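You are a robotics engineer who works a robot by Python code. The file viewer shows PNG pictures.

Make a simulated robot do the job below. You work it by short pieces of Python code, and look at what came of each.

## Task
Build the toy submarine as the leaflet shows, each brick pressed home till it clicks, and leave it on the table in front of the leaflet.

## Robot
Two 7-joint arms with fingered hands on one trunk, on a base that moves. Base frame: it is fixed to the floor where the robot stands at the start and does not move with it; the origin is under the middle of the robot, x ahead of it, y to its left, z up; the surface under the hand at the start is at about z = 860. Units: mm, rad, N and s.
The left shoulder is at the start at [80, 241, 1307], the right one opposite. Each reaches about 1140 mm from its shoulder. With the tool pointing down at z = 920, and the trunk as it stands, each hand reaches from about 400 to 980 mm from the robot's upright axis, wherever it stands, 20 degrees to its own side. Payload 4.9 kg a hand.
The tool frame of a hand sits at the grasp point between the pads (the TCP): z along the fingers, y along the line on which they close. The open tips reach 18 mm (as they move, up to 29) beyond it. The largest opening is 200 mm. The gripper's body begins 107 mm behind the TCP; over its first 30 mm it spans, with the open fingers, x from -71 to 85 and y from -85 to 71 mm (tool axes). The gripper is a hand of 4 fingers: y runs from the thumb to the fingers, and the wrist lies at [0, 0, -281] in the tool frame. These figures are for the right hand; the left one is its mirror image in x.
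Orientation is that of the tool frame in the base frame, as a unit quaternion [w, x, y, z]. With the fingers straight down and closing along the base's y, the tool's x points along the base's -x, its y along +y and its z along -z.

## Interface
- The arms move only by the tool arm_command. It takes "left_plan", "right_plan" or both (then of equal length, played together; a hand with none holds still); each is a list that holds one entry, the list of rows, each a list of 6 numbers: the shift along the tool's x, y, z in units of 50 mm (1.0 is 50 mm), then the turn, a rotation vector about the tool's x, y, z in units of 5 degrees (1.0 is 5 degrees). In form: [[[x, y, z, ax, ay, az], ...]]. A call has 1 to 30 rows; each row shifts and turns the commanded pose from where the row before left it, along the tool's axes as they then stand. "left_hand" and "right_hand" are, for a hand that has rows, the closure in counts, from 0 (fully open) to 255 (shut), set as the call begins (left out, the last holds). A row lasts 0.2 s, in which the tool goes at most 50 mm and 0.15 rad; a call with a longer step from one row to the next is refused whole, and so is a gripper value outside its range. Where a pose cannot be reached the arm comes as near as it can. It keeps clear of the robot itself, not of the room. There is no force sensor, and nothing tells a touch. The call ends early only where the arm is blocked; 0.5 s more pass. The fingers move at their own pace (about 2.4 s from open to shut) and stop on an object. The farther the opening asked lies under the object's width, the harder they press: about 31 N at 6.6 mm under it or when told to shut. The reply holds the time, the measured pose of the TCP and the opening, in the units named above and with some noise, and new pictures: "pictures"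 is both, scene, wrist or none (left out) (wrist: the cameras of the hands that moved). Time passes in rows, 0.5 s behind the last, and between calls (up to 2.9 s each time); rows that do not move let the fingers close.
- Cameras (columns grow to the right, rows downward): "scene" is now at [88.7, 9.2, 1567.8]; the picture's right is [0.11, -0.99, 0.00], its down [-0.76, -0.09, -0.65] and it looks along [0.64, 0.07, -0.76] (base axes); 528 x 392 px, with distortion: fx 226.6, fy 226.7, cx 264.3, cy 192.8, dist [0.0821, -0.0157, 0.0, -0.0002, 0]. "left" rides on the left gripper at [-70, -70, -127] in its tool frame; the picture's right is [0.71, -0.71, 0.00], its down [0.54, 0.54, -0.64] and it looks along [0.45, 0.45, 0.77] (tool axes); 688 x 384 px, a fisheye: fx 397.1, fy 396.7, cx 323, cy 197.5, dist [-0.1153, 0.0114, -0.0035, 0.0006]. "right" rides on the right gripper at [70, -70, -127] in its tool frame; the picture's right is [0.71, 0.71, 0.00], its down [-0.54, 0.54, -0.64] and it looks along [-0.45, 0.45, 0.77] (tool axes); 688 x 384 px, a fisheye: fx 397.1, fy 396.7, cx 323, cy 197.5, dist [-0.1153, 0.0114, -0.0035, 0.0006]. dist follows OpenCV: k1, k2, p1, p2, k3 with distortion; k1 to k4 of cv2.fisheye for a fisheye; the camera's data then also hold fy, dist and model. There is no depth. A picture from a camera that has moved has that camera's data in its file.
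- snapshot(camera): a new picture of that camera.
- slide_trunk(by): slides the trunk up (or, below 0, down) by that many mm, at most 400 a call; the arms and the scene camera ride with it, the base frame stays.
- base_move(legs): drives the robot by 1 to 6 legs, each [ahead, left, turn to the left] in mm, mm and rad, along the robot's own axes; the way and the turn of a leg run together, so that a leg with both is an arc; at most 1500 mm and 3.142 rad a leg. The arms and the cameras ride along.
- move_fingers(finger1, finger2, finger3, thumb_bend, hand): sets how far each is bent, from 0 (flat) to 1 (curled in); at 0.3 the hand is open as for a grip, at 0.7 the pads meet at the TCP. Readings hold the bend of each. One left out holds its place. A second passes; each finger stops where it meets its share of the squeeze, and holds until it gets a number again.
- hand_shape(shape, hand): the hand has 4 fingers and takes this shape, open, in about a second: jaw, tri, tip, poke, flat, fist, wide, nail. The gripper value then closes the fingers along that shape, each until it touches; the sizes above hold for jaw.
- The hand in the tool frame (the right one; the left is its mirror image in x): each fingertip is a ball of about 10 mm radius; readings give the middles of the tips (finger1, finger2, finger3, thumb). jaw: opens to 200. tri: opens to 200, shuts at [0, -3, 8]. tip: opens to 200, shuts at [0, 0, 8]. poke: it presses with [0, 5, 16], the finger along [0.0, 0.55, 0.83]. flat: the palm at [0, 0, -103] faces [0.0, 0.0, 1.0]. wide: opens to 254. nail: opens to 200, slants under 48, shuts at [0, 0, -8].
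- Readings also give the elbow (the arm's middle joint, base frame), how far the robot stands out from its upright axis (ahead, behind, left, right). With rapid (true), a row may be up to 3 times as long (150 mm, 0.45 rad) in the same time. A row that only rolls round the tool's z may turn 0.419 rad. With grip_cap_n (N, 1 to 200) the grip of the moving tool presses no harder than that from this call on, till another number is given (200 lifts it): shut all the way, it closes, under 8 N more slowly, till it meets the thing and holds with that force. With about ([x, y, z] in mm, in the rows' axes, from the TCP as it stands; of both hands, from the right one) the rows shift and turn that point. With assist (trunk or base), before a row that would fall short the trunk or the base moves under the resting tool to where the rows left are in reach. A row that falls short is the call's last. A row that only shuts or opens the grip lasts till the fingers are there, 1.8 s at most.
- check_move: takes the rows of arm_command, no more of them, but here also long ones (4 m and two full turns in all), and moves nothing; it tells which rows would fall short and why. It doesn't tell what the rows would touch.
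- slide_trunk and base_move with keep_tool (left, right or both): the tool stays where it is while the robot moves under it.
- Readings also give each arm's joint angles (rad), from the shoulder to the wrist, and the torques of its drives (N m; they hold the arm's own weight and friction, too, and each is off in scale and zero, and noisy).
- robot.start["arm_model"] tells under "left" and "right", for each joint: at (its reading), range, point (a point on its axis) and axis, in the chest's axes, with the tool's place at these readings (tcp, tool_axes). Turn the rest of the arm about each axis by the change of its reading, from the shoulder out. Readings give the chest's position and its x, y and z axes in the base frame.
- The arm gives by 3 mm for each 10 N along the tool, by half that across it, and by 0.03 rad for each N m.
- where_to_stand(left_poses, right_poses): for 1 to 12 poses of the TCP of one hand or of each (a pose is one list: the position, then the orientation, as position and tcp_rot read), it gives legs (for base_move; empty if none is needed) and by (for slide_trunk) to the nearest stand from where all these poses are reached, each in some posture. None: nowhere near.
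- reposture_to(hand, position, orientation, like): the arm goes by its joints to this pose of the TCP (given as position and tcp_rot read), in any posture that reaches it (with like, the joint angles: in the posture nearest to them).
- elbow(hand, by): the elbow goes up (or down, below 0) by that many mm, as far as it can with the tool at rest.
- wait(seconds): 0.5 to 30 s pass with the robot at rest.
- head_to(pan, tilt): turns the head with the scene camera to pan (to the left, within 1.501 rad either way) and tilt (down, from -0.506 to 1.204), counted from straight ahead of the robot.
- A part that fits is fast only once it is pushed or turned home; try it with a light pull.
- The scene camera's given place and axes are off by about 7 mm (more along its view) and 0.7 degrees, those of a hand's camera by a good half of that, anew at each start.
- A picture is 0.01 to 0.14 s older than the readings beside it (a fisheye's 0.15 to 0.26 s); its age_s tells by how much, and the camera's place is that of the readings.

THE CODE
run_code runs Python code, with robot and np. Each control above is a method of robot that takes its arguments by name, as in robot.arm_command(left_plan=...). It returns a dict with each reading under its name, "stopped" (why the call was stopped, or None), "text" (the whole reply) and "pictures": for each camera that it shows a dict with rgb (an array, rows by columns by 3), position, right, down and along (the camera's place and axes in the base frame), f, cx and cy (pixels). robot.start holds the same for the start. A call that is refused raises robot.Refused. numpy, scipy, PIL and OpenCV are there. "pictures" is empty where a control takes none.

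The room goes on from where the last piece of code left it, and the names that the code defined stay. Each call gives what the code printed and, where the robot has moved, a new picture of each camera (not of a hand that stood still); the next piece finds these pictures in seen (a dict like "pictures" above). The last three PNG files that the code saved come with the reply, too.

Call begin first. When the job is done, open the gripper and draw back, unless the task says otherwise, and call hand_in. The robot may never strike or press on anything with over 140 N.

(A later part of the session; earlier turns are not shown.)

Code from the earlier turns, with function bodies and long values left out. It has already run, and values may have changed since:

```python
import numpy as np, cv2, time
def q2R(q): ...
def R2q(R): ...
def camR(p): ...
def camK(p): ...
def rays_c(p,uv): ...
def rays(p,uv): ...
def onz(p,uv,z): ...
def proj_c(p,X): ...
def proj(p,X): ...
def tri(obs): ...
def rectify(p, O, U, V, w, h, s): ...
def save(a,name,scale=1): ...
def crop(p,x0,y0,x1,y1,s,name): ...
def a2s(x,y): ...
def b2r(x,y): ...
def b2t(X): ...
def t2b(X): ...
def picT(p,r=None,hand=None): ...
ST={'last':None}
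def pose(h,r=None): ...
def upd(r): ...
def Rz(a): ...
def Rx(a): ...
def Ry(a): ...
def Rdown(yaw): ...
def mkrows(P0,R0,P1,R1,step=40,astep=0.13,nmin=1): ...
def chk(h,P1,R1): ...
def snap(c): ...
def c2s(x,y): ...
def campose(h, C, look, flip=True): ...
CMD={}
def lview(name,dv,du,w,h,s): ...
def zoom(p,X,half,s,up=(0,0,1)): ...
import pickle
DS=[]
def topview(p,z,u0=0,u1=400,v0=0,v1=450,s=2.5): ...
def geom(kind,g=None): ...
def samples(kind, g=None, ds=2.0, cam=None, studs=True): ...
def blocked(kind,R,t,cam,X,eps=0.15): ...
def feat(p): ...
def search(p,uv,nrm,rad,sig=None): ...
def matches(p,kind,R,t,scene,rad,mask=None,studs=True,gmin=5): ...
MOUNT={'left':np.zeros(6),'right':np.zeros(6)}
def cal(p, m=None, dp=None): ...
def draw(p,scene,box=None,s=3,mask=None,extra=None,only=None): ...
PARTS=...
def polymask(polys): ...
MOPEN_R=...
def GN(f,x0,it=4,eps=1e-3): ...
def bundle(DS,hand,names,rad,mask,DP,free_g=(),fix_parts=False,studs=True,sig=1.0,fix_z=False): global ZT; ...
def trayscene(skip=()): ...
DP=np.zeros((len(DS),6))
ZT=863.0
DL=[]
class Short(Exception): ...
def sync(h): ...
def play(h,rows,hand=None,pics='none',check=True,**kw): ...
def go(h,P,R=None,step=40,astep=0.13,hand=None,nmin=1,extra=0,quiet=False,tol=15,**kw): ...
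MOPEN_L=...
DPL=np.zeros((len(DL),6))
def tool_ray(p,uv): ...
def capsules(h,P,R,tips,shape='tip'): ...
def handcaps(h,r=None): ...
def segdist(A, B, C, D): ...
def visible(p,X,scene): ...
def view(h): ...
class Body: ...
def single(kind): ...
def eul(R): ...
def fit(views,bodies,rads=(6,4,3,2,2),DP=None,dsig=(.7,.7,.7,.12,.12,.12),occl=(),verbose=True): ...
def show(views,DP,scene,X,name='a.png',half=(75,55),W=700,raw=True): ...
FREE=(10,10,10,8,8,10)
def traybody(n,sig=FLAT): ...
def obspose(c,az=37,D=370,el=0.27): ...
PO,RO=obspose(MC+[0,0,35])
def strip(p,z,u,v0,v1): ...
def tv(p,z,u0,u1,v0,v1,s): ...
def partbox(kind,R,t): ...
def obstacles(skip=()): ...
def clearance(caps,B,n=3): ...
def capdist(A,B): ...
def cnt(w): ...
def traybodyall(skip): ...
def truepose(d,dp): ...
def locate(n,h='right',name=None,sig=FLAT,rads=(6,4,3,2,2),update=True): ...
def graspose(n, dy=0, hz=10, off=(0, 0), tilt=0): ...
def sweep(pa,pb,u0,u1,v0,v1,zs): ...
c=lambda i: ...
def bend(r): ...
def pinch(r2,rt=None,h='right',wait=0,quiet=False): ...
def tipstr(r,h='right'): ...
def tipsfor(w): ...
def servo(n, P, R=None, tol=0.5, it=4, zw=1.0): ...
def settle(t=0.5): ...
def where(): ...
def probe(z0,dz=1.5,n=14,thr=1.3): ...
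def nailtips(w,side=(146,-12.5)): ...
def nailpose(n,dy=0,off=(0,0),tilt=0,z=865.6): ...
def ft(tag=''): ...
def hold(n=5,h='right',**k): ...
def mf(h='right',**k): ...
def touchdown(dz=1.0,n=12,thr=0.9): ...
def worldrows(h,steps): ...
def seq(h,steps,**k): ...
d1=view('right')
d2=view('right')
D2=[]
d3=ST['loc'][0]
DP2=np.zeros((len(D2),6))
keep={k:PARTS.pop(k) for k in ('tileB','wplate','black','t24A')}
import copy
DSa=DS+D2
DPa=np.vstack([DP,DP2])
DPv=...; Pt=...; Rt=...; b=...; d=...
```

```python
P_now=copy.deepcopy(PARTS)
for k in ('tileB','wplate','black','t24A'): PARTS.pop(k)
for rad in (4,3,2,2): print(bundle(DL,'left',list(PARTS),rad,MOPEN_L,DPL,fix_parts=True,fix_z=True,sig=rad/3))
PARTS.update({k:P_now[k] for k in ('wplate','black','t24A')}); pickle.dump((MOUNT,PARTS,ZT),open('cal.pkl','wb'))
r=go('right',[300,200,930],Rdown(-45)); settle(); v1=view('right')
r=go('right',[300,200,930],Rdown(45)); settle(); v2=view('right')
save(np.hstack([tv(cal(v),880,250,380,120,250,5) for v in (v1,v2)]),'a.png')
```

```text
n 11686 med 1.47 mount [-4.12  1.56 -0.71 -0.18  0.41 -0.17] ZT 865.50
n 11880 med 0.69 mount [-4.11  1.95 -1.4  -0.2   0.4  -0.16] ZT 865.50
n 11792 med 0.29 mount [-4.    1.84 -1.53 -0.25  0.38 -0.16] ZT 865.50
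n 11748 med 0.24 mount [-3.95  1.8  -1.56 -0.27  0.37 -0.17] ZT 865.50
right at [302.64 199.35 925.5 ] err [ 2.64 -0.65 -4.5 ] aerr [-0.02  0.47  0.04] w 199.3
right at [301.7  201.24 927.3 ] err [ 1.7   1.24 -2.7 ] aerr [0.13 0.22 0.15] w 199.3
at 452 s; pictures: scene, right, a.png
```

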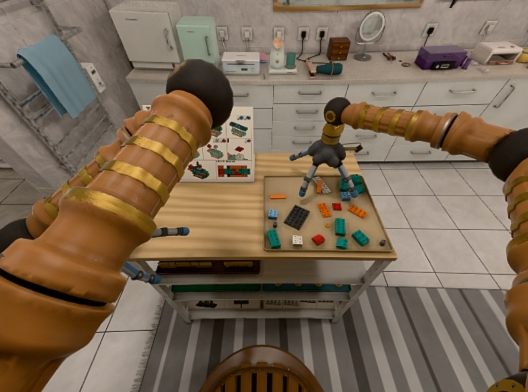

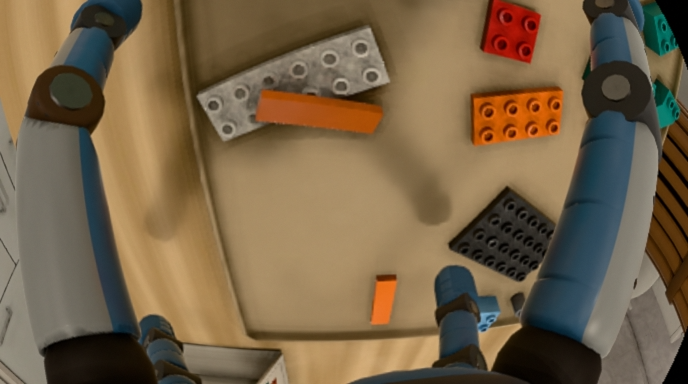

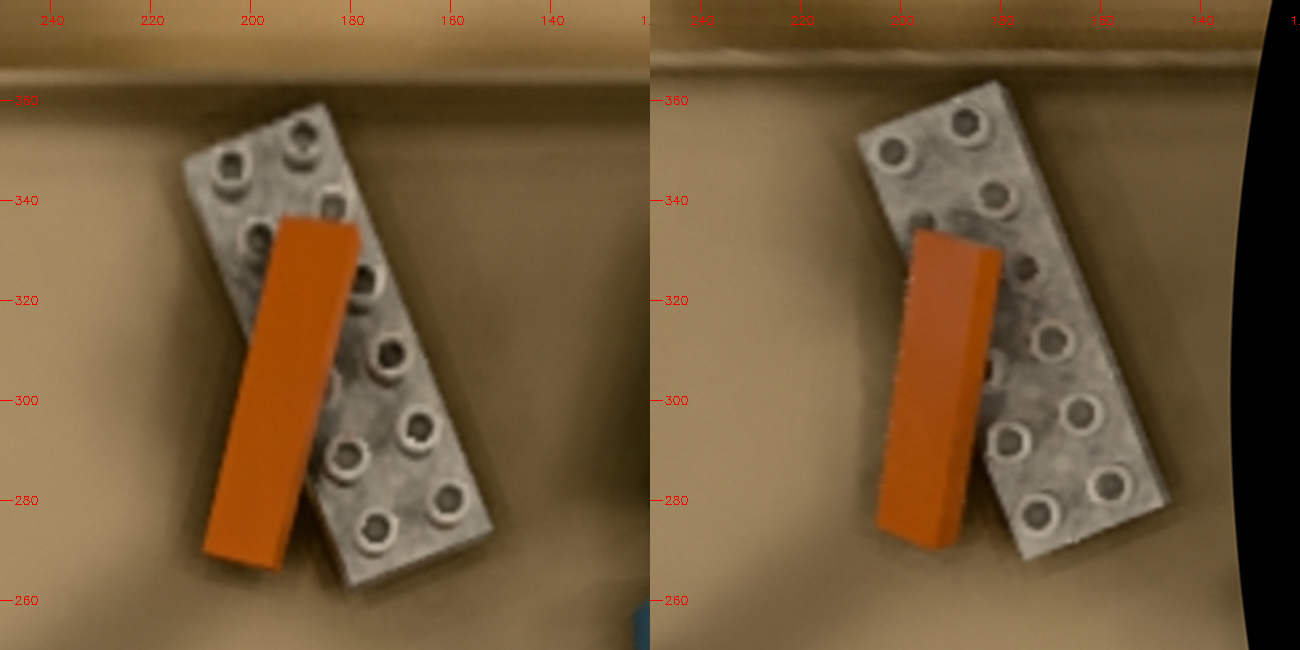

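```python
def inv_tv(col,row): return np.array([380-row/5,250-col/5,880.])
c1,c2=cal(v1),cal(v2)
pts=[]
for a,b_ in (((280,216),(915-650,228)),((357,224),(983-650,245)),((203,551),(876-650,527)),((270,568),(940-650,548))):
    X,e=tri([(c1,proj(c1,[inv_tv(*a)])[0]),(c2,proj(c2,[inv_tv(*b_)])[0])]); pts.append(X); print(X,e)
pts=np.array(pts); ex=(pts[0]+pts[1]-pts[2]-pts[3]); ex/=np.linalg.norm(ex); ey=(pts[0]+pts[2]-pts[1]-pts[3]); ey-=ex*(ey@ex); ey/=np.linalg.norm(ey); Rb=np.array([ex,ey,np.cross(ex,ey)]).T
bt=Body(single('tile'),Rb,pts.mean(0)-Rb[:,2]*6.4,FREE,'tile'); bw=traybody('wplate')
DPv=fit([v1,v2],[bt,bw,traybodyall(['wplate'])],(8,6,4,3,2,2,2)); print(bt.t,eul(bt.R),bw.t,eul(bw.R))
PARTS['wplate'][1:]=[bw.t[0],bw.t[1],eul(bw.R)[2]]
show([v1,v2],DPv,bt.scene()+bw.scene(),bt.t,'a.png',half=(60,45))
```

```text
[333.42 194.28 884.67] [0.21, 0.21]
[329.62 179.66 887.64] [0.23, 0.23]
[273.17 209.9  871.27] [0.02, 0.02]
[269.05 195.82 872.64] [0.05, 0.05]
fit {('r0', 'tile'): (115, 0.59), ('r0', 'wplate'): (248, 0.23), ('r0', 'tray'): (251, 0.18), ('r1', 'tile'): (86, 0.78), ('r1', 'wplate'): (253, 0.18), ('r1', 'tray'): (974, 0.17)}
[302.22 192.56 874.29] [  0.1  -12.45 -14.78] [316.5  180.87 865.5 ] [-0.   -0.   21.68]
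at 452 s; pictures: a.png
```

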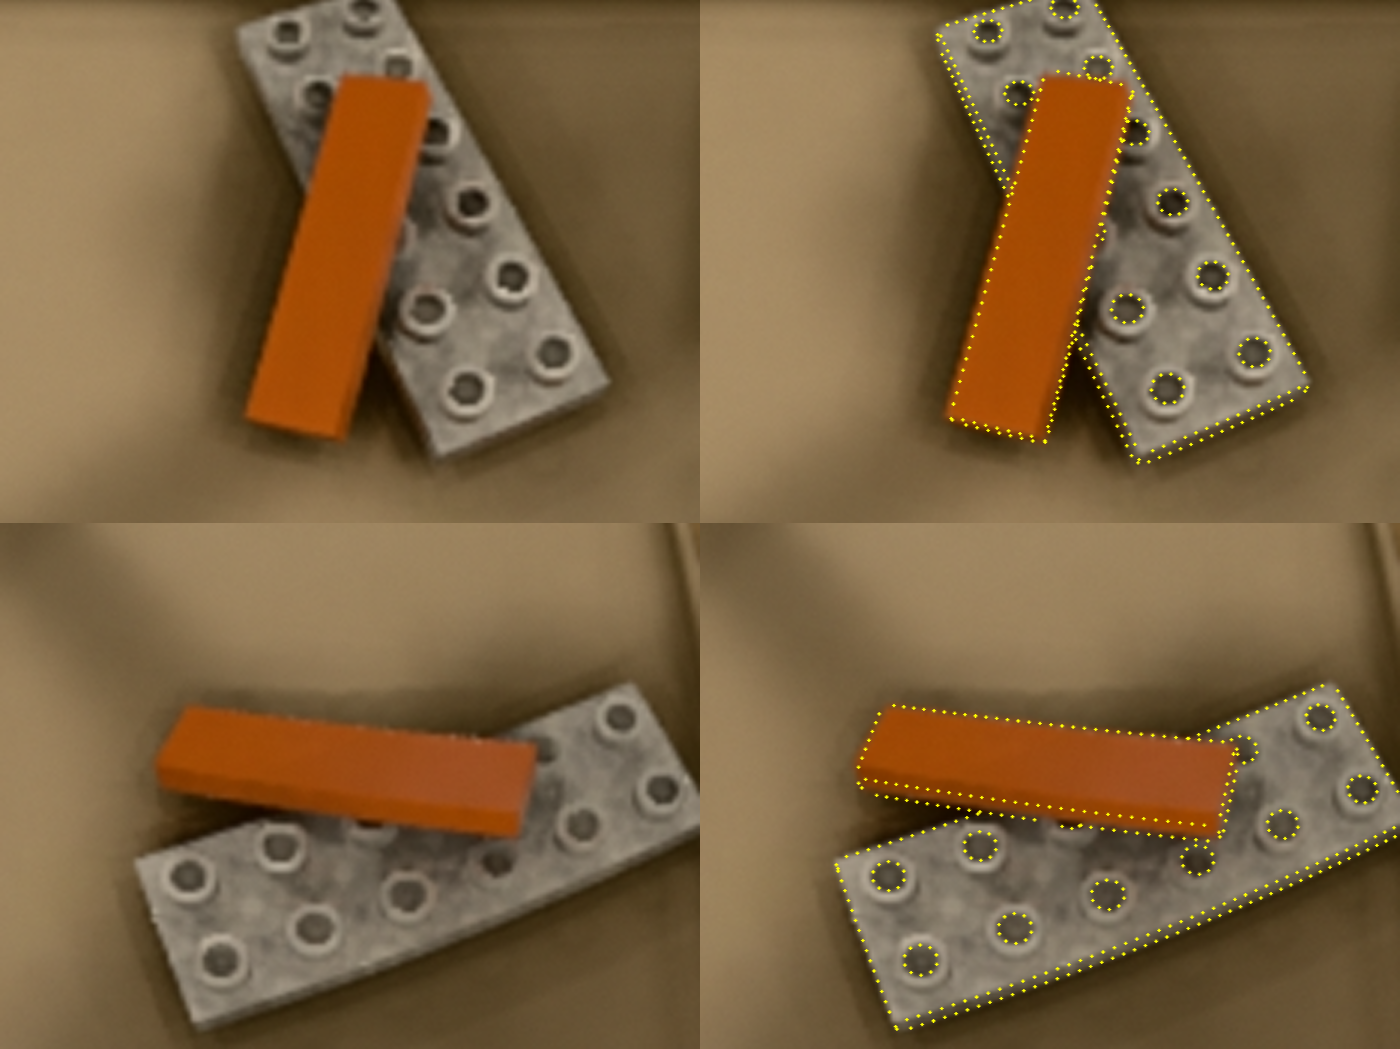

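```python
bt=Body(single('tile'),Rb,pts.mean(0)-Rb[:,2]*6.4,(1,1,1,2,2,2),'tile')
DPv=fit([v1,v2],[bt,bw,traybodyall(['wplate'])],(3,2,2,2),DP=DPv); print(bt.t,eul(bt.R)); TILEB=bt
src=r'''
def nailtips(w,side=(146,-12.5)): return np.array([[side[0],0,side[1]],[0,w/2+10,-8],[-side[0],0,side[1]],[0,-w/2-10,-8]])
def nailpose(n,dy=0,off=(0,0),tilt=0,hz=10.3):
    k,u,v,y=PARTS[n]; R=Rdown(y+dy)@Ry(tilt); c=np.array([u,v,ZT+hz])+Rz(y)@[off[0],off[1],0]
    return c-R@[0,0,-8],R
JT=np.array([[-110,0,8],[0,110,8],[110,0,8],[0,-110,8.]])
'''
open('h12.py','w').write(src); exec(src)
P,R=nailpose('tileA',-180,(0,0),tilt=0)
for side in ((146,-12.5),(127,2)): print(clearance(capsules('right',P,R,nailtips(27,side)),obstacles(['tileA'])))
RC=capsules('right',P,R,nailtips(27))
for az in (50,60,70):
  for D in (330,360,390):
    Po,Ro=obspose([249,368,895],az,D,0.27); C=capsules('left',Po,Ro,JT)
    print(az,D,round(min(capdist(C,capsules('right',P+[0,0,dz],R,nailtips(27))) for dz in (0,30,60,90))),clearance(C,obstacles(),1),min(c[1][2] for c in C).round(),chk('left',Po,Ro)[:80].split('\n')[0])
```

```text
fit {('r0', 'tile'): (101, 0.29), ('r0', 'wplate'): (243, 0.23), ('r0', 'tray'): (251, 0.18), ('r1', 'tile'): (109, 0.24), ('r1', 'wplate'): (254, 0.17), ('r1', 'tray'): (979, 0.17)}
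[302.03 192.46 874.07] [-11.64 -12.8  -14.97]
[(10.4, 'blueA', 'th'), (33.3, 'orA', 'f3'), (35.6, 'wplate', 'f3')]
[(10.4, 'blueA', 'th'), (37.6, 'black', 'th'), (39.5, 'orA', 'f3')]
50 330 -20 [(51.9, 'rimL', 'f1')] 883.0 every row is in reach
50 360 -6 [(75.2, 'rimL', 'f1')] 890.0 every row is in reach
50 390 21 [(90.4, 't24A', 'f2')] 898.0 every row is in reach
60 330 -8 [(72.6, 'blueA', 'f2')] 883.0 every row is in reach
60 360 -13 [(87.0, 'blueA', 'f2')] 890.0 every row is in reach
60 390 8 [(101.2, 't24A', 'f2')] 898.0 every row is in reach
70 330 11 [(75.0, 'blueA', 'f2')] 883.0 every row is in reach
70 360 11 [(93.0, 'blueA', 'f2')] 890.0 every row is in reach
70 390 15 [(110.4, 'leaflet', 'th')] 898.0 every row is in reach
at 452 s; pictures: scene
```

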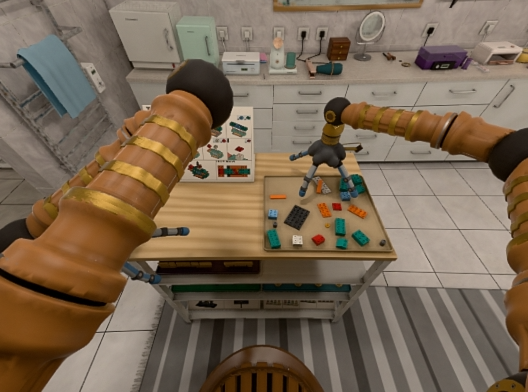

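```python
Po,Ro=obspose([249,368,900],72,430,0.27); C=capsules('left',Po,Ro,JT); print(min(capdist(C,capsules('right',P+[0,0,dz],R,nailtips(27))) for dz in (0,30,60,90)))
r=go('right',[250,300,960],Rdown(-88)); r=upd(robot.hand_shape(shape='nail',hand='right')); hold(15,hand=cnt(28))
r=go('left',Po,Ro)
r=go('right',P+[0,0,25],R); settle(); locate('tileA'); P,R=nailpose('tileA',-180)
servo('tileA',P+[0,0,4],R,tol=0.7,zw=0.5)
touchdown(); settle()
IM=[]
def state(n,tag='',sig=(2,2,2,4,3,3),b=None,left=True):
    d=view('right'); vs=[d]+([view('left')] if left else []); b=b or traybody(n,sig)
    DPv=fit(vs,[b,traybodyall([n])],(4,3,2,2),verbose=False); Pt,Rt=truepose(d,DPv[0]); r=ST['last']
    print(tag,'part',b.t-[0,0,ZT],eul(b.R),'in tool',(b.t-Pt)@Rt,'tips',d['tips'][1],d['tips'][3],'side',d['tips'][0][0],'ball h',((Pt+d['tips']@Rt.T)[[1,3],2]-ZT),'J',r['right_joint torques'][1:3])
    ims=[zoom(cal(vs[0],dp=DPv[0]),b.t,(45,30),7)]+([zoom(cal(vs[1],dp=DPv[1]),b.t+[0,0,12],(45,30),7)] if left else [])
    IM.append(np.hstack(ims)); ST['st']=(vs,DPv,b); return b
state('tileA','down')
for w in (24,20,16):
    hold(5,hand=cnt(w),grip_cap_n=5); state('tileA',w)
save(np.vstack(IM),'a.png')
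```

```text
47.62108102099634
right at [251.04 302.23 956.8 ] err [ 1.04  2.23 -3.2 ] aerr [-0.35  0.09 -0.26] w 199.3
left at [167.99 618.34 965.5 ] err [-0.29  1.89  0.78] aerr [ 0.51 -0.3  -0.15] w 199.9
right at [251.27 369.5  887.4 ] err [ 1.75  0.93 -5.4 ] aerr [-0.6   0.13 -0.13] w 27.3
fit {('r0', 'tileA'): (78, 0.11), ('r0', 'tray'): (596, 0.18)}
tileA at [249.36 368.47 865.5 ] [-0.    0.   92.07] moved [-0.17 -0.1   0.11] | hand true [250.54 368.32 887.61] -cmd [ 1.01 -0.25 -5.18] dp [-0.71 -0.96  0.11 -0.03  0.06 -0.02]
servo 3 true-P [ 1.02  1.34 -0.8 ] [1.33, 23.71, 17.15, -0.98]
touchdown after 6.0 dT [0.48 1.31 1.   0.39]
down part [249.52 368.66   0.28] [-0.5   0.43 91.8 ] in tool [-0.25 -0.27  0.09] tips [ 0.7 24.6 -8.5] [  0.9 -23.5  -8.1] side 145.1 ball h [8.84 8.48] J [22.49, 15.75]
24 part [249.6  368.68   0.28] [-0.49  0.48 91.66] in tool [-0.44 -0.23 -0.19] tips [-0.2 20.8 -7.7] [  0.3 -22.1  -8. ] side 145.1 ball h [7.78 8.09] J [22.71, 16.13]
20 part [249.56 368.62   0.23] [-0.43  0.45 91.75] in tool [-0.4  -0.34  0.28] tips [ 0.5 20.3 -7.5] [  0.2 -19.9  -7.6] side 143.5 ball h [8.   8.11] J [22.49, 16.04]
16 part [249.97 368.75   0.2 ] [-0.38  0.52 91.57] in tool [-0.2   0.17 -0.02] tips [ 0.5 17.7 -8.2] [  0.  -17.8  -8.2] side 145.1 ball h [8.36 8.41] J [22.39, 16.0]
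at 478 s; pictures: scene, right, left, a.png
```

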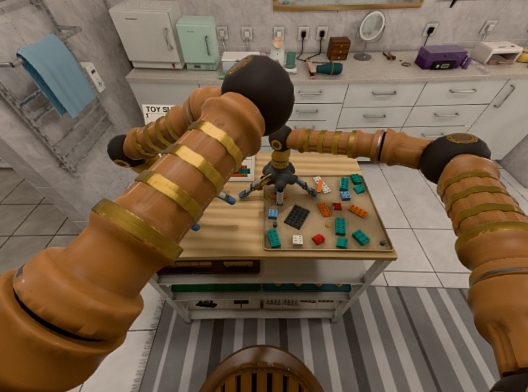

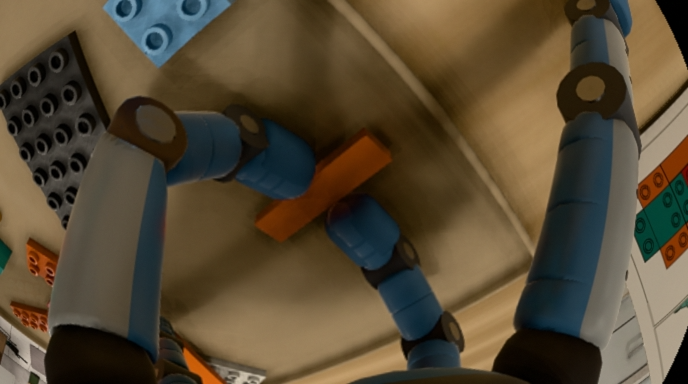

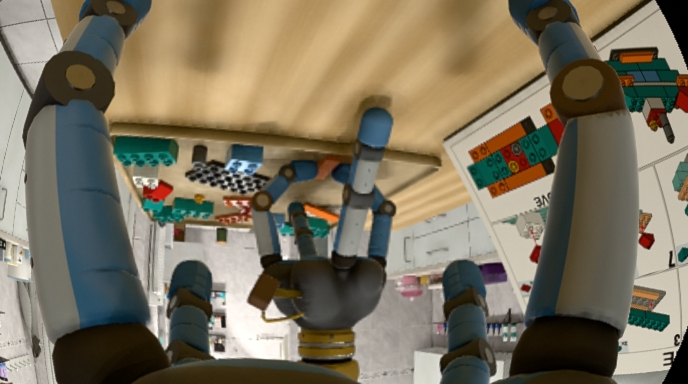

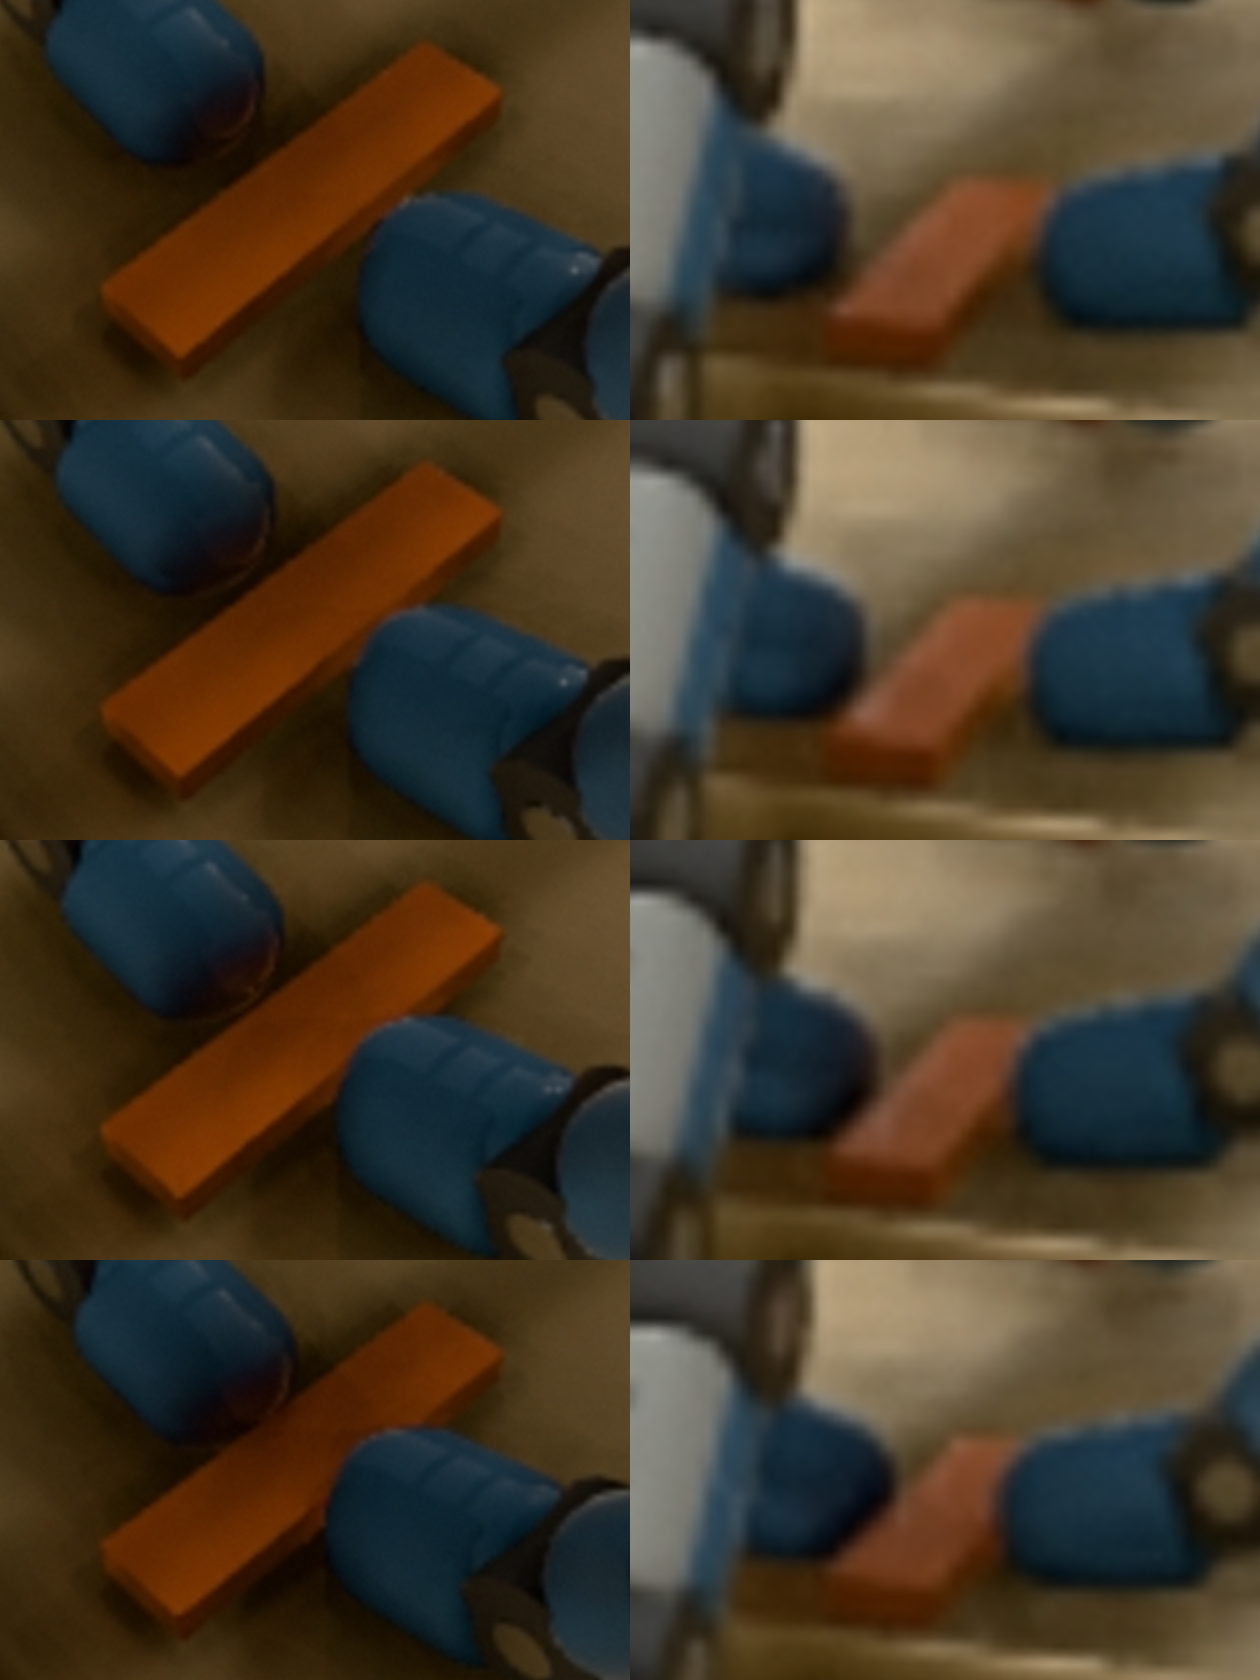

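```python
IM=[]
hold(5,hand=cnt(12)); b=state('tileA',12); ft()
hold(5); b=state('tileA','wait'); ft()
r=seq('right',[[0,0,3],[0,0,3],[0,0,3],[0,0,3]]); settle(); 
b=Body(single('tile'),b.R,b.t+[0,0,8.5],(3,3,3,4,4,4),'tileA')
fit([view('right'),view('left')],[b,traybodyall(['tileA'])],(8,6,4)); b=state('tileA','lift',b=b); ft()
save(np.vstack(IM),'a.png')
```

```text
12 part [249.91 369.18   0.09] [-0.64  1.05 91.75] in tool [-1.2  -0.42  0.66] tips [ -0.5  15.  -10.1] [ -0.6 -14.2  -9.4] side 133.1 ball h [10.84 10.13] J [21.57, 13.77]
 479.4 nail 13.2 [0.14, 0.74, 0.13, 0.62] [[133.1, -0.8, -3.1], [-0.5, 15.0, -10.1], [-133.6, -0.2, -4.0], [-0.6, -14.2, -9.4]]
wait part [250.59 368.69  -1.36] [-1.02 -1.19 92.82] in tool [0.48 1.7  2.09] tips [ 0.8 15.1 -9.1] [ -0.3 -15.1  -8.8] side 139.3 ball h [9.76 9.61] J [22.78, 15.91]
 480.9 nail 11.8 [0.0, 0.74, 0.09, 0.63] [[139.3, -0.7, -8.1], [0.8, 15.1, -9.1], [-138.5, 0.0, -8.6], [-0.3, -15.1, -8.8]]
fit {('r0', 'tileA'): (48, 1.48), ('r0', 'tray'): (690, 0.3), ('l1', 'tileA'): (16, 1.64), ('l1', 'tray'): (1431, 0.43)}
lift part [248.37 370.76   2.9 ] [-5.2  -5.18 93.49] in tool [ 0.8  -1.56  9.13] tips [-0.3 15.6 -7.8] [  0.3 -16.1  -8.4] side 146.3 ball h [19.77 20.49] J [23.39, 17.14]
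 482.6 nail 13.8 [0.0, 0.73, 0.0, 0.62] [[146.3, -0.7, -13.3], [-0.3, 15.6, -7.8], [-146.1, -0.1, -12.8], [0.3, -16.1, -8.4]]
at 483 s; pictures: scene, right, a.png
```

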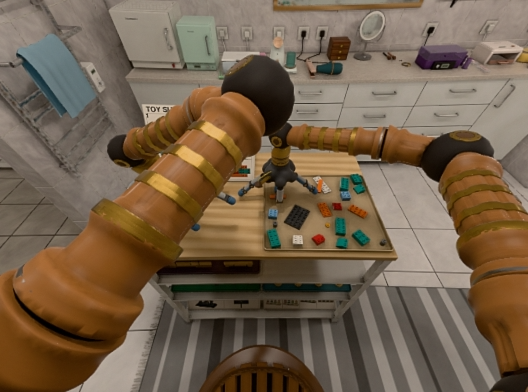

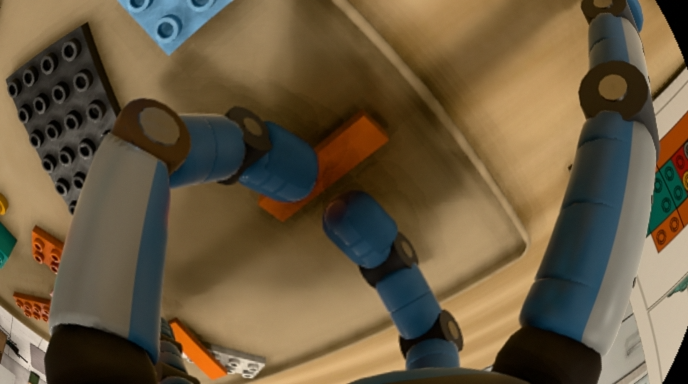

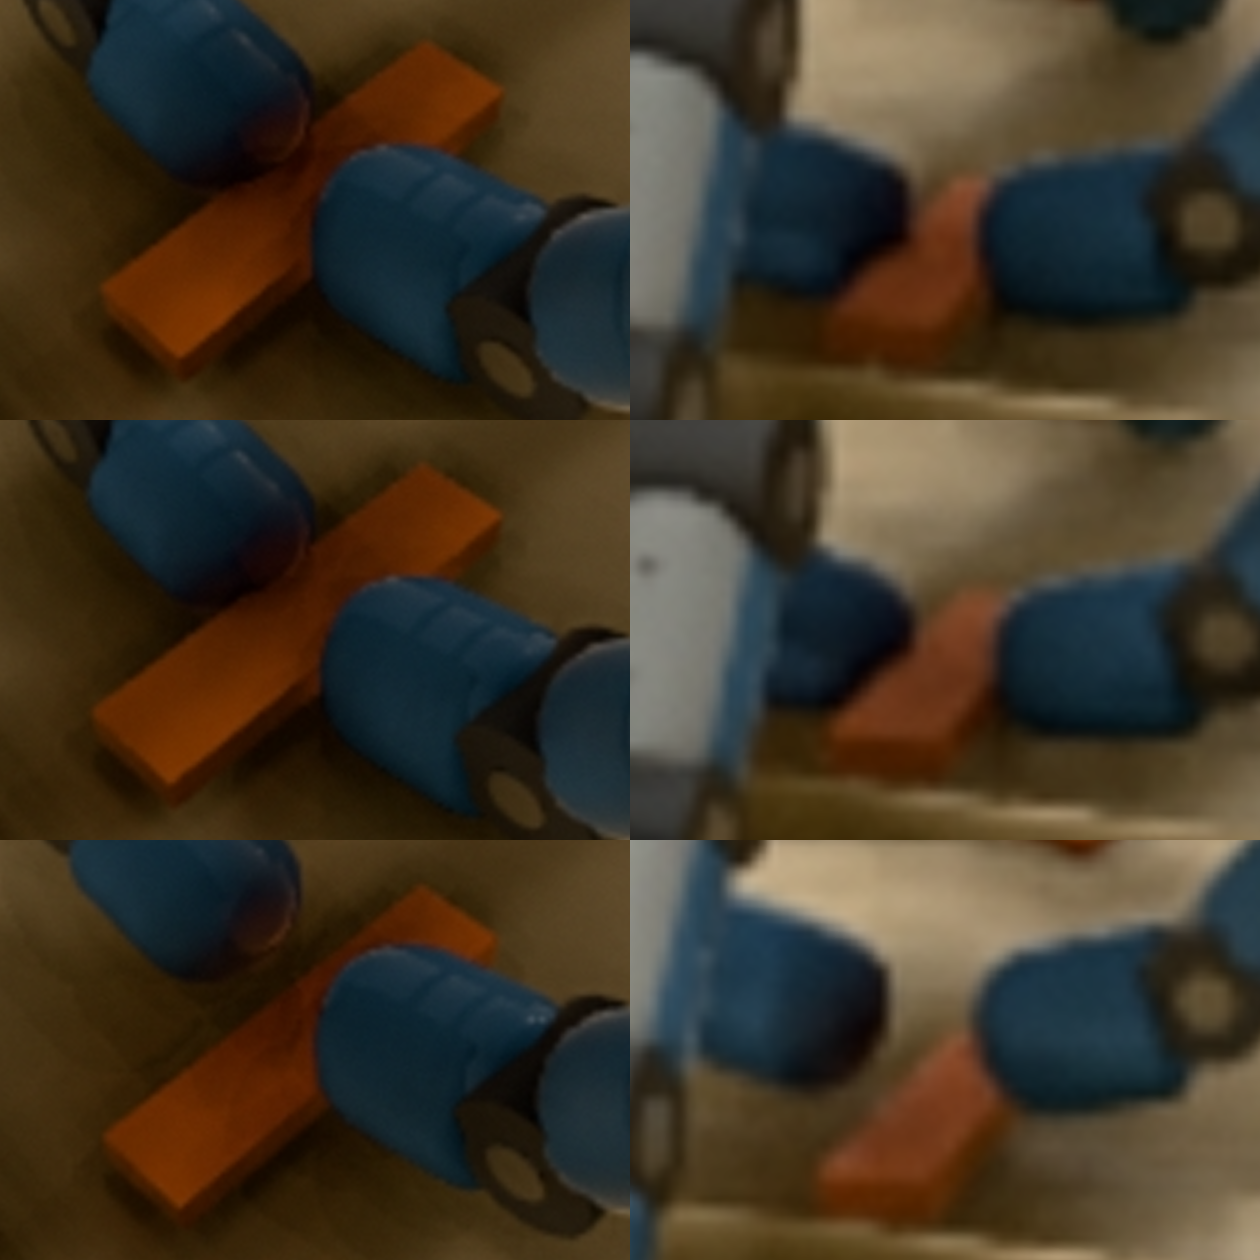

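```python
hold(5,hand=cnt(30),grip_cap_n=200); r=go('right',CMD['right'][0]+[0,0,45]); settle(); locate('tileA')
r=go('left',PO,RO)
r=go('right',[100,310,960],Rdown(-4)); r=upd(robot.hand_shape(shape='tip',hand='right')); hold(14,hand=cnt(42))
r=mf(finger1=0.,finger3=0.); pinch(31,wait=0.5); ft()
P,R=graspose('white',0,13); print(clearance(capsules('right',P,R,tipsfor(42)),obstacles(['white'])))
r=go('right',P+[0,0,30],R); settle(); locate('white'); P,R=graspose('white',0,13); servo('white',P,R,tol=0.7)
IM=[]
for rr in (27.5,25,22.5,20,17.5):
    pinch(rr,quiet=True); settle(); b=state('white',rr,left=False)
save(np.hstack([IM[0],IM[-1]]),'a.png')
```

```text
right at [249.45 369.23 924.8 ] err [ 1.46  1.18 -2.08] aerr [-0.32 -0.06 -0.23] w 31.9
fit {('r0', 'tileA'): (82, 0.16), ('r0', 'tray'): (704, 0.17)}
tileA at [249.39 370.34 865.5 ] [-0.    0.   92.01] moved [ 0.03  1.88 -0.06] | hand true [251.28 369.03 923.52] -cmd [ 3.29  0.97 -3.36] dp [ 1.02  0.24 -0.98  0.07 -0.01 -0.1 ]
left at [  9.65 763.16 946.2 ] err [2.02 0.8  2.12] aerr [ 0.52 -0.11 -0.17] w 199.9
right at [103.17 312.18 958.7 ] err [ 3.17  2.18 -1.3 ] aerr [ 0.13 -0.1   0.31] w 31.9
pinch 31 31 [0.0, 0.61, 0.08, 0.61] f2 [-0.1, 32.5, 7.5] th [0.4, -31.8, 7.7] [1.22, 18.88, 16.46, -1.19]
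 498.9 fingers 143.4 [0.0, 0.61, 0.08, 0.61] [[153.0, -0.1, -20.1], [-0.1, 32.5, 7.5], [-139.3, 0.2, -9.2], [0.4, -31.8, 7.7]]
[(6.8, 'rslope', 'th'), (9.4, 'black', 'f3'), (10.4, 't24A', 'f2')]
right at [ 48.34 312.64 913.7 ] err [ 3.59  1.88 -2.8 ] aerr [ 0.1   0.13 -0.08] w 143.4
fit {('r0', 'white'): (107, 0.26), ('r0', 'tray'): (1479, 0.2)}
white at [ 44.81 310.81 865.5 ] [-0.   -0.   -3.98] moved [ 0.06  0.05 -0.04] | hand true [ 48.59 312.67 912.82] -cmd [ 3.84  1.91 -3.68] dp [ 0.03  0.05 -0.98 -0.06  0.01  0.04]
servo 3 true-P [1.41 0.07 0.36] [1.12, 18.03, 15.38, 1.44]
27.5 part [ 44.58 310.55   0.28] [-0.25  0.39 -4.12] in tool [ 1.53 -0.47 21.1 ] tips [ 0.1 26.5  8.2] [ -0.4 -28.4   7.5] side 153.0 ball h [13.18 13.85] J [17.99, 15.32]
25 part [ 44.63 310.16   0.24] [-0.35  0.03 -4.05] in tool [ 1.49 -0.89 21.26] tips [ 0.5 25.4  8.2] [ -0.2 -24.9   9.1] side 153.0 ball h [13.32 12.37] J [17.78, 15.38]
22.5 part [ 44.66 310.1    0.23] [-0.04 -0.23 -4.11] in tool [ 0.25  1.21 20.3 ] tips [ 0.  23.2  8.6] [  0.3 -24.2   9.8] side 153.0 ball h [11.96 10.7 ] J [17.17, 13.85]
20 part [ 44.64 310.31   0.26] [ 0.12  0.1  -3.82] in tool [ 1.69  0.24 23.1 ] tips [-0.6 21.9  9. ] [  0.1 -21.9   9.4] side 153.0 ball h [14.37 13.94] J [16.82, 12.95]
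17.5 part [ 44.47 310.42   0.45] [-0.59  0.45 -4.21] in tool [ 0.57 -0.54 21.09] tips [-0.2 20.   9.4] [  0.2 -20.5  10.6] side 153.0 ball h [12.16 10.92] J [17.6, 13.81]
at 512 s; pictures: scene, right, left, a.png
```

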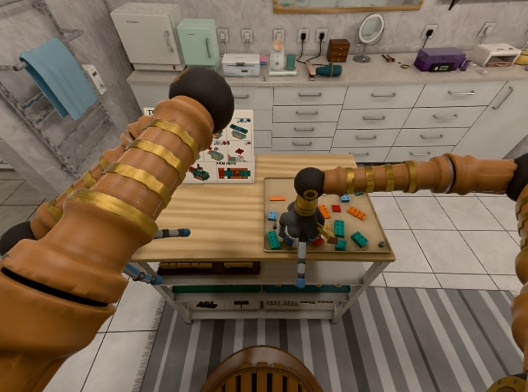

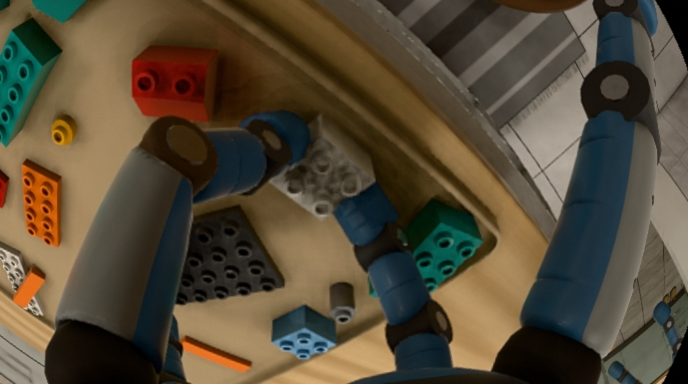

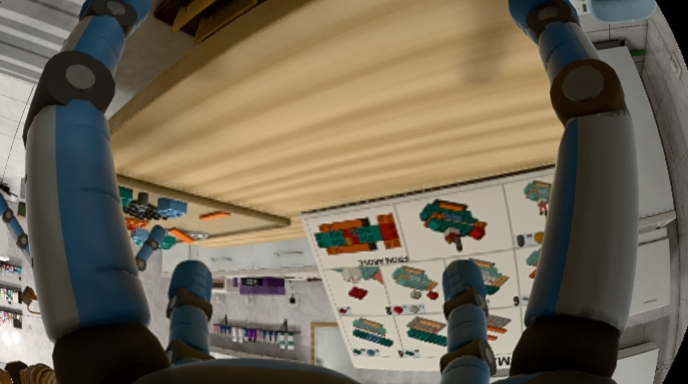

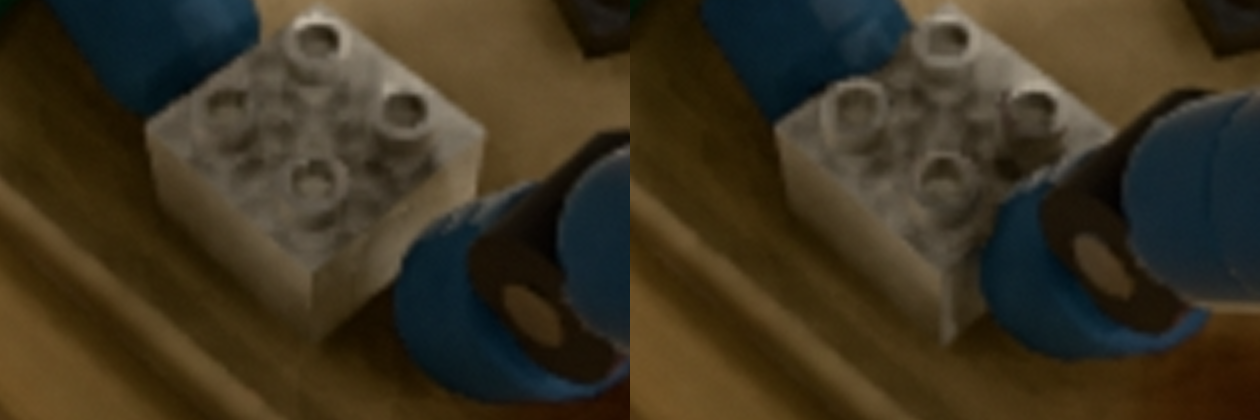

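```python
def state(n,tag='',b=None,left=False,pred=None):
    d=view('right'); vs=[d]+([view('left')] if left else [])
    if b is None: b=traybody(n,(2,2,2,4,3,3))
    if pred is not None:
        P0,R0=d['tcp']; b=Body(b.parts,R0@pred[1],P0+R0@pred[0],(4,4,4,6,6,6),n)
    DPv=fit(vs,[b,traybodyall([n])],(7,5,4,3,2,2) if pred is not None else (4,3,2,2),verbose=False); Pt,Rt=truepose(d,DPv[0]); r=ST['last']
    print(tag,'part',b.t-[0,0,ZT],eul(b.R),'in tool',(b.t-Pt)@Rt,'tips',d['tips'][1],d['tips'][3],'side',d['tips'][0][0],'ball h',((Pt+d['tips']@Rt.T)[[1,3],2]-ZT),'J',r['right_joint torques'][1:3])
    ims=[zoom(cal(vs[0],dp=DPv[0]),b.t,(45,30),7)]+([zoom(cal(vs[1],dp=DPv[1]),b.t+[0,0,12],(45,30),7)] if left else [])
    IM.append(np.hstack(ims)); ST['st']=(vs,DPv,b); b.grip=((b.t-Pt)@Rt,Rt.T@b.R); return b
b=state('white'); IM=[]
r=seq('right',[[0,0,4]]*3); settle(); b=state('white','up',b,pred=b.grip)
settle(3); b=state('white','3s',b,pred=b.grip)
r=seq('right',[[0,0,-4]]*3); settle(); b=state('white','down',b,pred=b.grip)
for i in range(2):
    r=seq('right',[[0,0,-2]]); settle(); b=state('white','press',b,pred=b.grip)
    settle(2); b=state('white','  2s',b,pred=b.grip)
save(np.hstack([IM[0],IM[-1]]),'a.png')
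```

```text
part [ 44.55 310.46   0.33] [-0.6   0.44 -4.2 ] in tool [ 0.5  -0.5  21.22] tips [-0.2 20.   9.4] [  0.2 -20.5  10.6] side 153.0 ball h [12.16 10.92] J [17.6, 13.81]
up part [ 45.05 312.2   13.35] [-0.22  0.62 -2.98] in tool [ 1.17  2.26 18.7 ] tips [ 0.3 22.7  9. ] [  0.1 -17.6   7.6] side 153.0 ball h [23.09 24.41] J [17.52, 15.72]
3s part [ 45.03 312.02  13.33] [-1.95  0.62 -3.9 ] in tool [ 1.12  2.05 18.57] tips [ 0.3 22.7  9. ] [  0.1 -17.6   7.6] side 153.0 ball h [22.89 24.3 ] J [17.85, 15.63]
down part [ 46.47 312.8   -0.89] [-7.16 -2.31 -7.22] in tool [ 0.03  0.46 21.44] tips [ 0.1 19.9  9.7] [  0.2 -21.6  10.5] side 153.0 ball h [10.88 10.02] J [17.69, 14.86]
press part [ 44.27 310.78   0.52] [-4.45  0.67 -5.55] in tool [ 0.69  0.4  18.41] tips [ 0.4 20.7  8.8] [ -0.2 -19.5   8.7] side 153.0 ball h [10.18 10.17] J [16.33, 12.68]
  2s part [ 43.86 311.23   0.56] [-0.79  0.44 -4.04] in tool [ 0.61  0.6  18.3 ] tips [ 0.4 20.7  8.8] [ -0.2 -19.5   8.7] side 153.0 ball h [10.11 10.1 ] J [16.0, 12.34]
press part [ 43.9  311.98   0.79] [-0.63  0.62 -4.13] in tool [ 1.09  1.09 18.07] tips [ 0.4 20.7  8.8] [ -0.2 -19.5   8.7] side 153.0 ball h [10.11 10.09] J [16.05, 11.87]
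  2s part [ 43.86 311.68   0.97] [-0.8   0.46 -4.39] in tool [ 1.14  0.78 17.77] tips [ 0.4 20.7  8.8] [ -0.2 -19.5   8.7] side 153.0 ball h [ 9.95 10.02] J [16.06, 11.4]
at 525 s; pictures: scene, a.png
```

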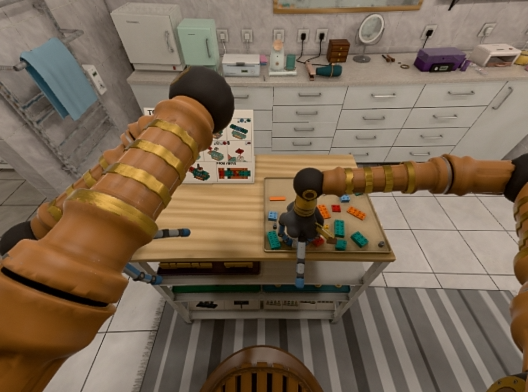

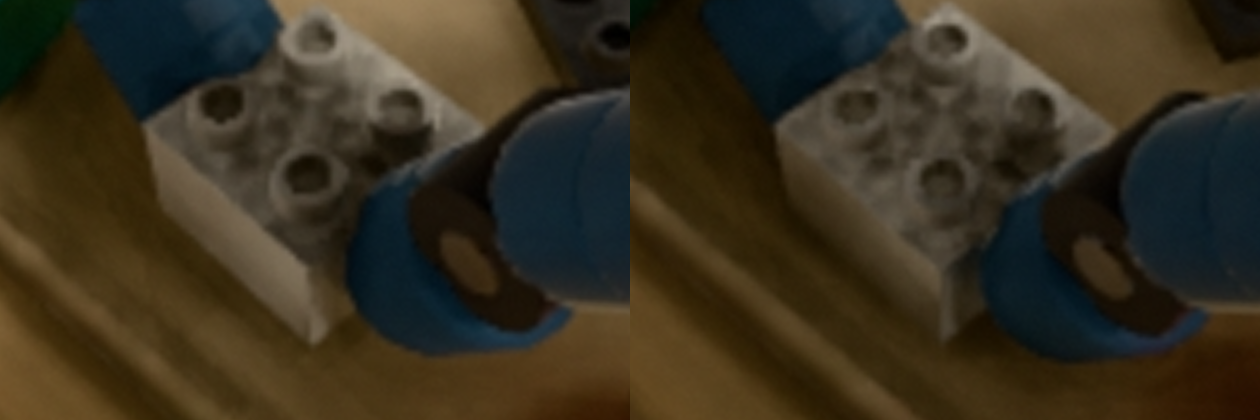

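```python
r=seq('right',[[0,0,3]]); pinch(31,wait=0.5); r=seq('right',[[0,0,6],[0,0,2]]); settle(); locate('white')
r=upd(robot.hand_shape(shape='tip',hand='right')) if False else None
ft()
```

```text
pinch 31 31 [0.0, 0.61, 0.08, 0.61] f2 [0.1, 31.9, 8.9] th [0.0, -31.3, 8.1] [1.18, 17.92, 15.23, 1.36]
fit {('r0', 'white'): (98, 0.28), ('r0', 'tray'): (1366, 0.19)}
white at [ 45.02 310.57 865.5 ] [-0.  -0.  -3.9] moved [ 0.21 -0.23  0.08] | hand true [ 45.87 312.53 892.57] -cmd [ 2.65  3.34 -2.77] dp [-0.75 -0.95 -0.03 -0.02  0.06 -0.07]
 528.7 fingers 143.6 [0.0, 0.61, 0.08, 0.61] [[153.0, -0.1, -20.1], [0.1, 31.9, 8.9], [-139.3, 0.2, -9.2], [0.0, -31.3, 8.1]]
at 529 s; pictures: scene, right
```

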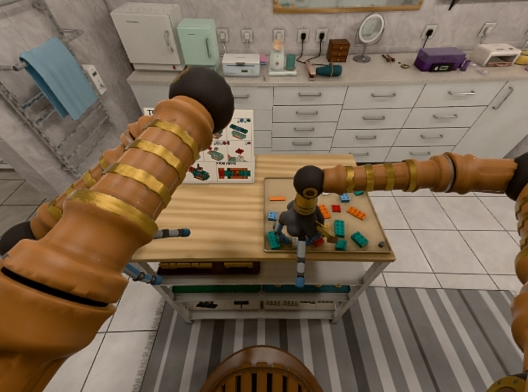

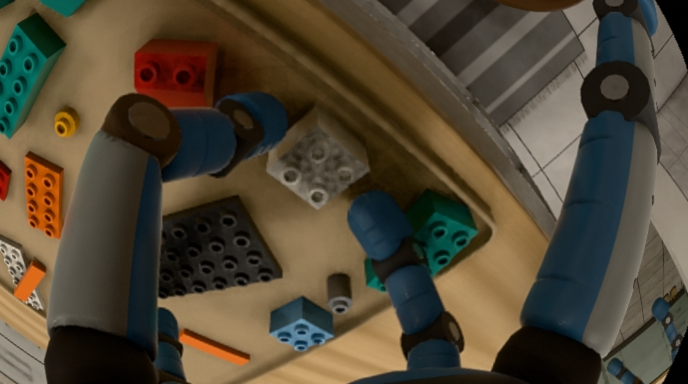

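```python
r=seq('right',[[0,0,15],[0,0,15]]); r=upd(robot.hand_shape(shape='tip',hand='right')); hold(14,hand=cnt(42))
P,R=graspose('white',0,17.5); r=go('right',CMD['right'][0]-[0,0,28],step=10); servo('white',P,R,tol=0.7,it=3)
IM=[]; b=state('white','open')
hold(8,hand=255,grip_cap_n=10); b=state('white','shut'); ft()
hold(8); b=state('white','shut'); ft()
for i in range(7):
    r=seq('right',[[0,0,-1.5]]); settle(); b=state('white','press')
settle(3); b=state('white','3s')
```

```text
right at [ 45.77 310.38 895.3 ] err [ 2.55  1.18 -2.04] aerr [ 0.19  0.26 -0.04] w 41.0
servo 2 true-P [ 0.1   1.71 -0.54] [1.13, 17.89, 15.45, 1.54]
open part [ 44.73 310.18   0.45] [-0.64  0.1  -4.11] in tool [ 0.14 -2.22 24.5 ] tips [-0.8 30.7  7.8] [ -0.4 -30.6   7.9] side 144.9 ball h [17.27 16.94] J [17.89, 15.45]
shut part [ 44.88 311.18   0.53] [-1.01 -0.03 -3.86] in tool [-0.06 -1.2  24.46] tips [-0.3 21.1  9.7] [  0.4 -17.7   9.4] side 116.8 ball h [15.36 15.53] J [17.87, 15.01]
 540.9 tip 14.8 [0.25, 0.65, 0.25, 0.67] [[116.8, 0.4, 6.7], [-0.3, 21.1, 9.7], [-116.9, 0.8, 5.6], [0.4, -17.7, 9.4]]
shut part [ 45.6  310.89  -0.57] [-0.3   1.63 -2.51] in tool [-0.14  0.24 24.23] tips [-0.3 21.1  9.7] [  0.4 -17.7   9.4] side 114.1 ball h [13.93 14.29] J [17.43, 15.05]
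 542.6 tip 14.7 [0.26, 0.65, 0.26, 0.67] [[114.1, 0.1, 5.9], [-0.3, 21.1, 9.7], [-116.4, -0.3, 7.2], [0.4, -17.7, 9.4]]
press part [ 45.31 312.    -1.03] [-0.57 -0.15 -4.03] in tool [-0.56  0.72 25.59] tips [-0.3 21.1  9.7] [  0.4 -17.7   9.4] side 114.1 ball h [14.88 15.15] J [17.72, 14.28]
press part [ 44.52 310.44   0.96] [-1.01  1.62 -3.5 ] in tool [-1.11 -1.24 20.6 ] tips [-0.3 21.1  9.7] [  0.4 -17.7   9.4] side 114.1 ball h [11.84 12.17] J [17.2, 13.73]
press part [ 44.84 311.01   0.67] [-0.67  1.28 -3.01] in tool [-0.69 -0.11 21.87] tips [-0.3 21.1  9.7] [  0.4 -17.7   9.4] side 114.1 ball h [12.86 13.09] J [16.98, 13.35]
press part [ 44.21 311.08   0.52] [-1.13  0.12 -4.09] in tool [ 1.23  0.84 21.03] tips [-0.3 21.1  9.7] [  0.4 -17.7   9.4] side 114.1 ball h [11.93 12.12] J [16.52, 12.16]
press part [ 44.34 311.45   0.48] [-0.79  0.1  -4.19] in tool [-0.04 -0.42 20.57] tips [-0.3 21.1  9.7] [  0.4 -17.7   9.4] side 114.1 ball h [11.41 11.61] J [16.14, 12.03]
press part [ 44.48 311.44   0.26] [-0.59  0.09 -4.22] in tool [-0.68  0.81 19.61] tips [-0.3 20.8  8.4] [  0.4 -17.7   9.4] side 114.1 ball h [11.48 10.41] J [15.24, 10.52]
press part [ 44.44 311.38   0.34] [-0.12  0.18 -4.35] in tool [-0.77  0.7  19.13] tips [-0.1 20.5  8.8] [  0.4 -17.7   9.4] side 114.1 ball h [10.69 10.  ] J [15.05, 7.82]
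3s part [ 44.58 311.3    0.32] [ 0.11  0.4  -3.76] in tool [-0.85  0.81 19.15] tips [-0.1 20.5  8.8] [  0.4 -17.7   9.4] side 114.1 ball h [10.69 10.  ] J [15.22, 8.26]
at 553 s; pictures: scene, right
```

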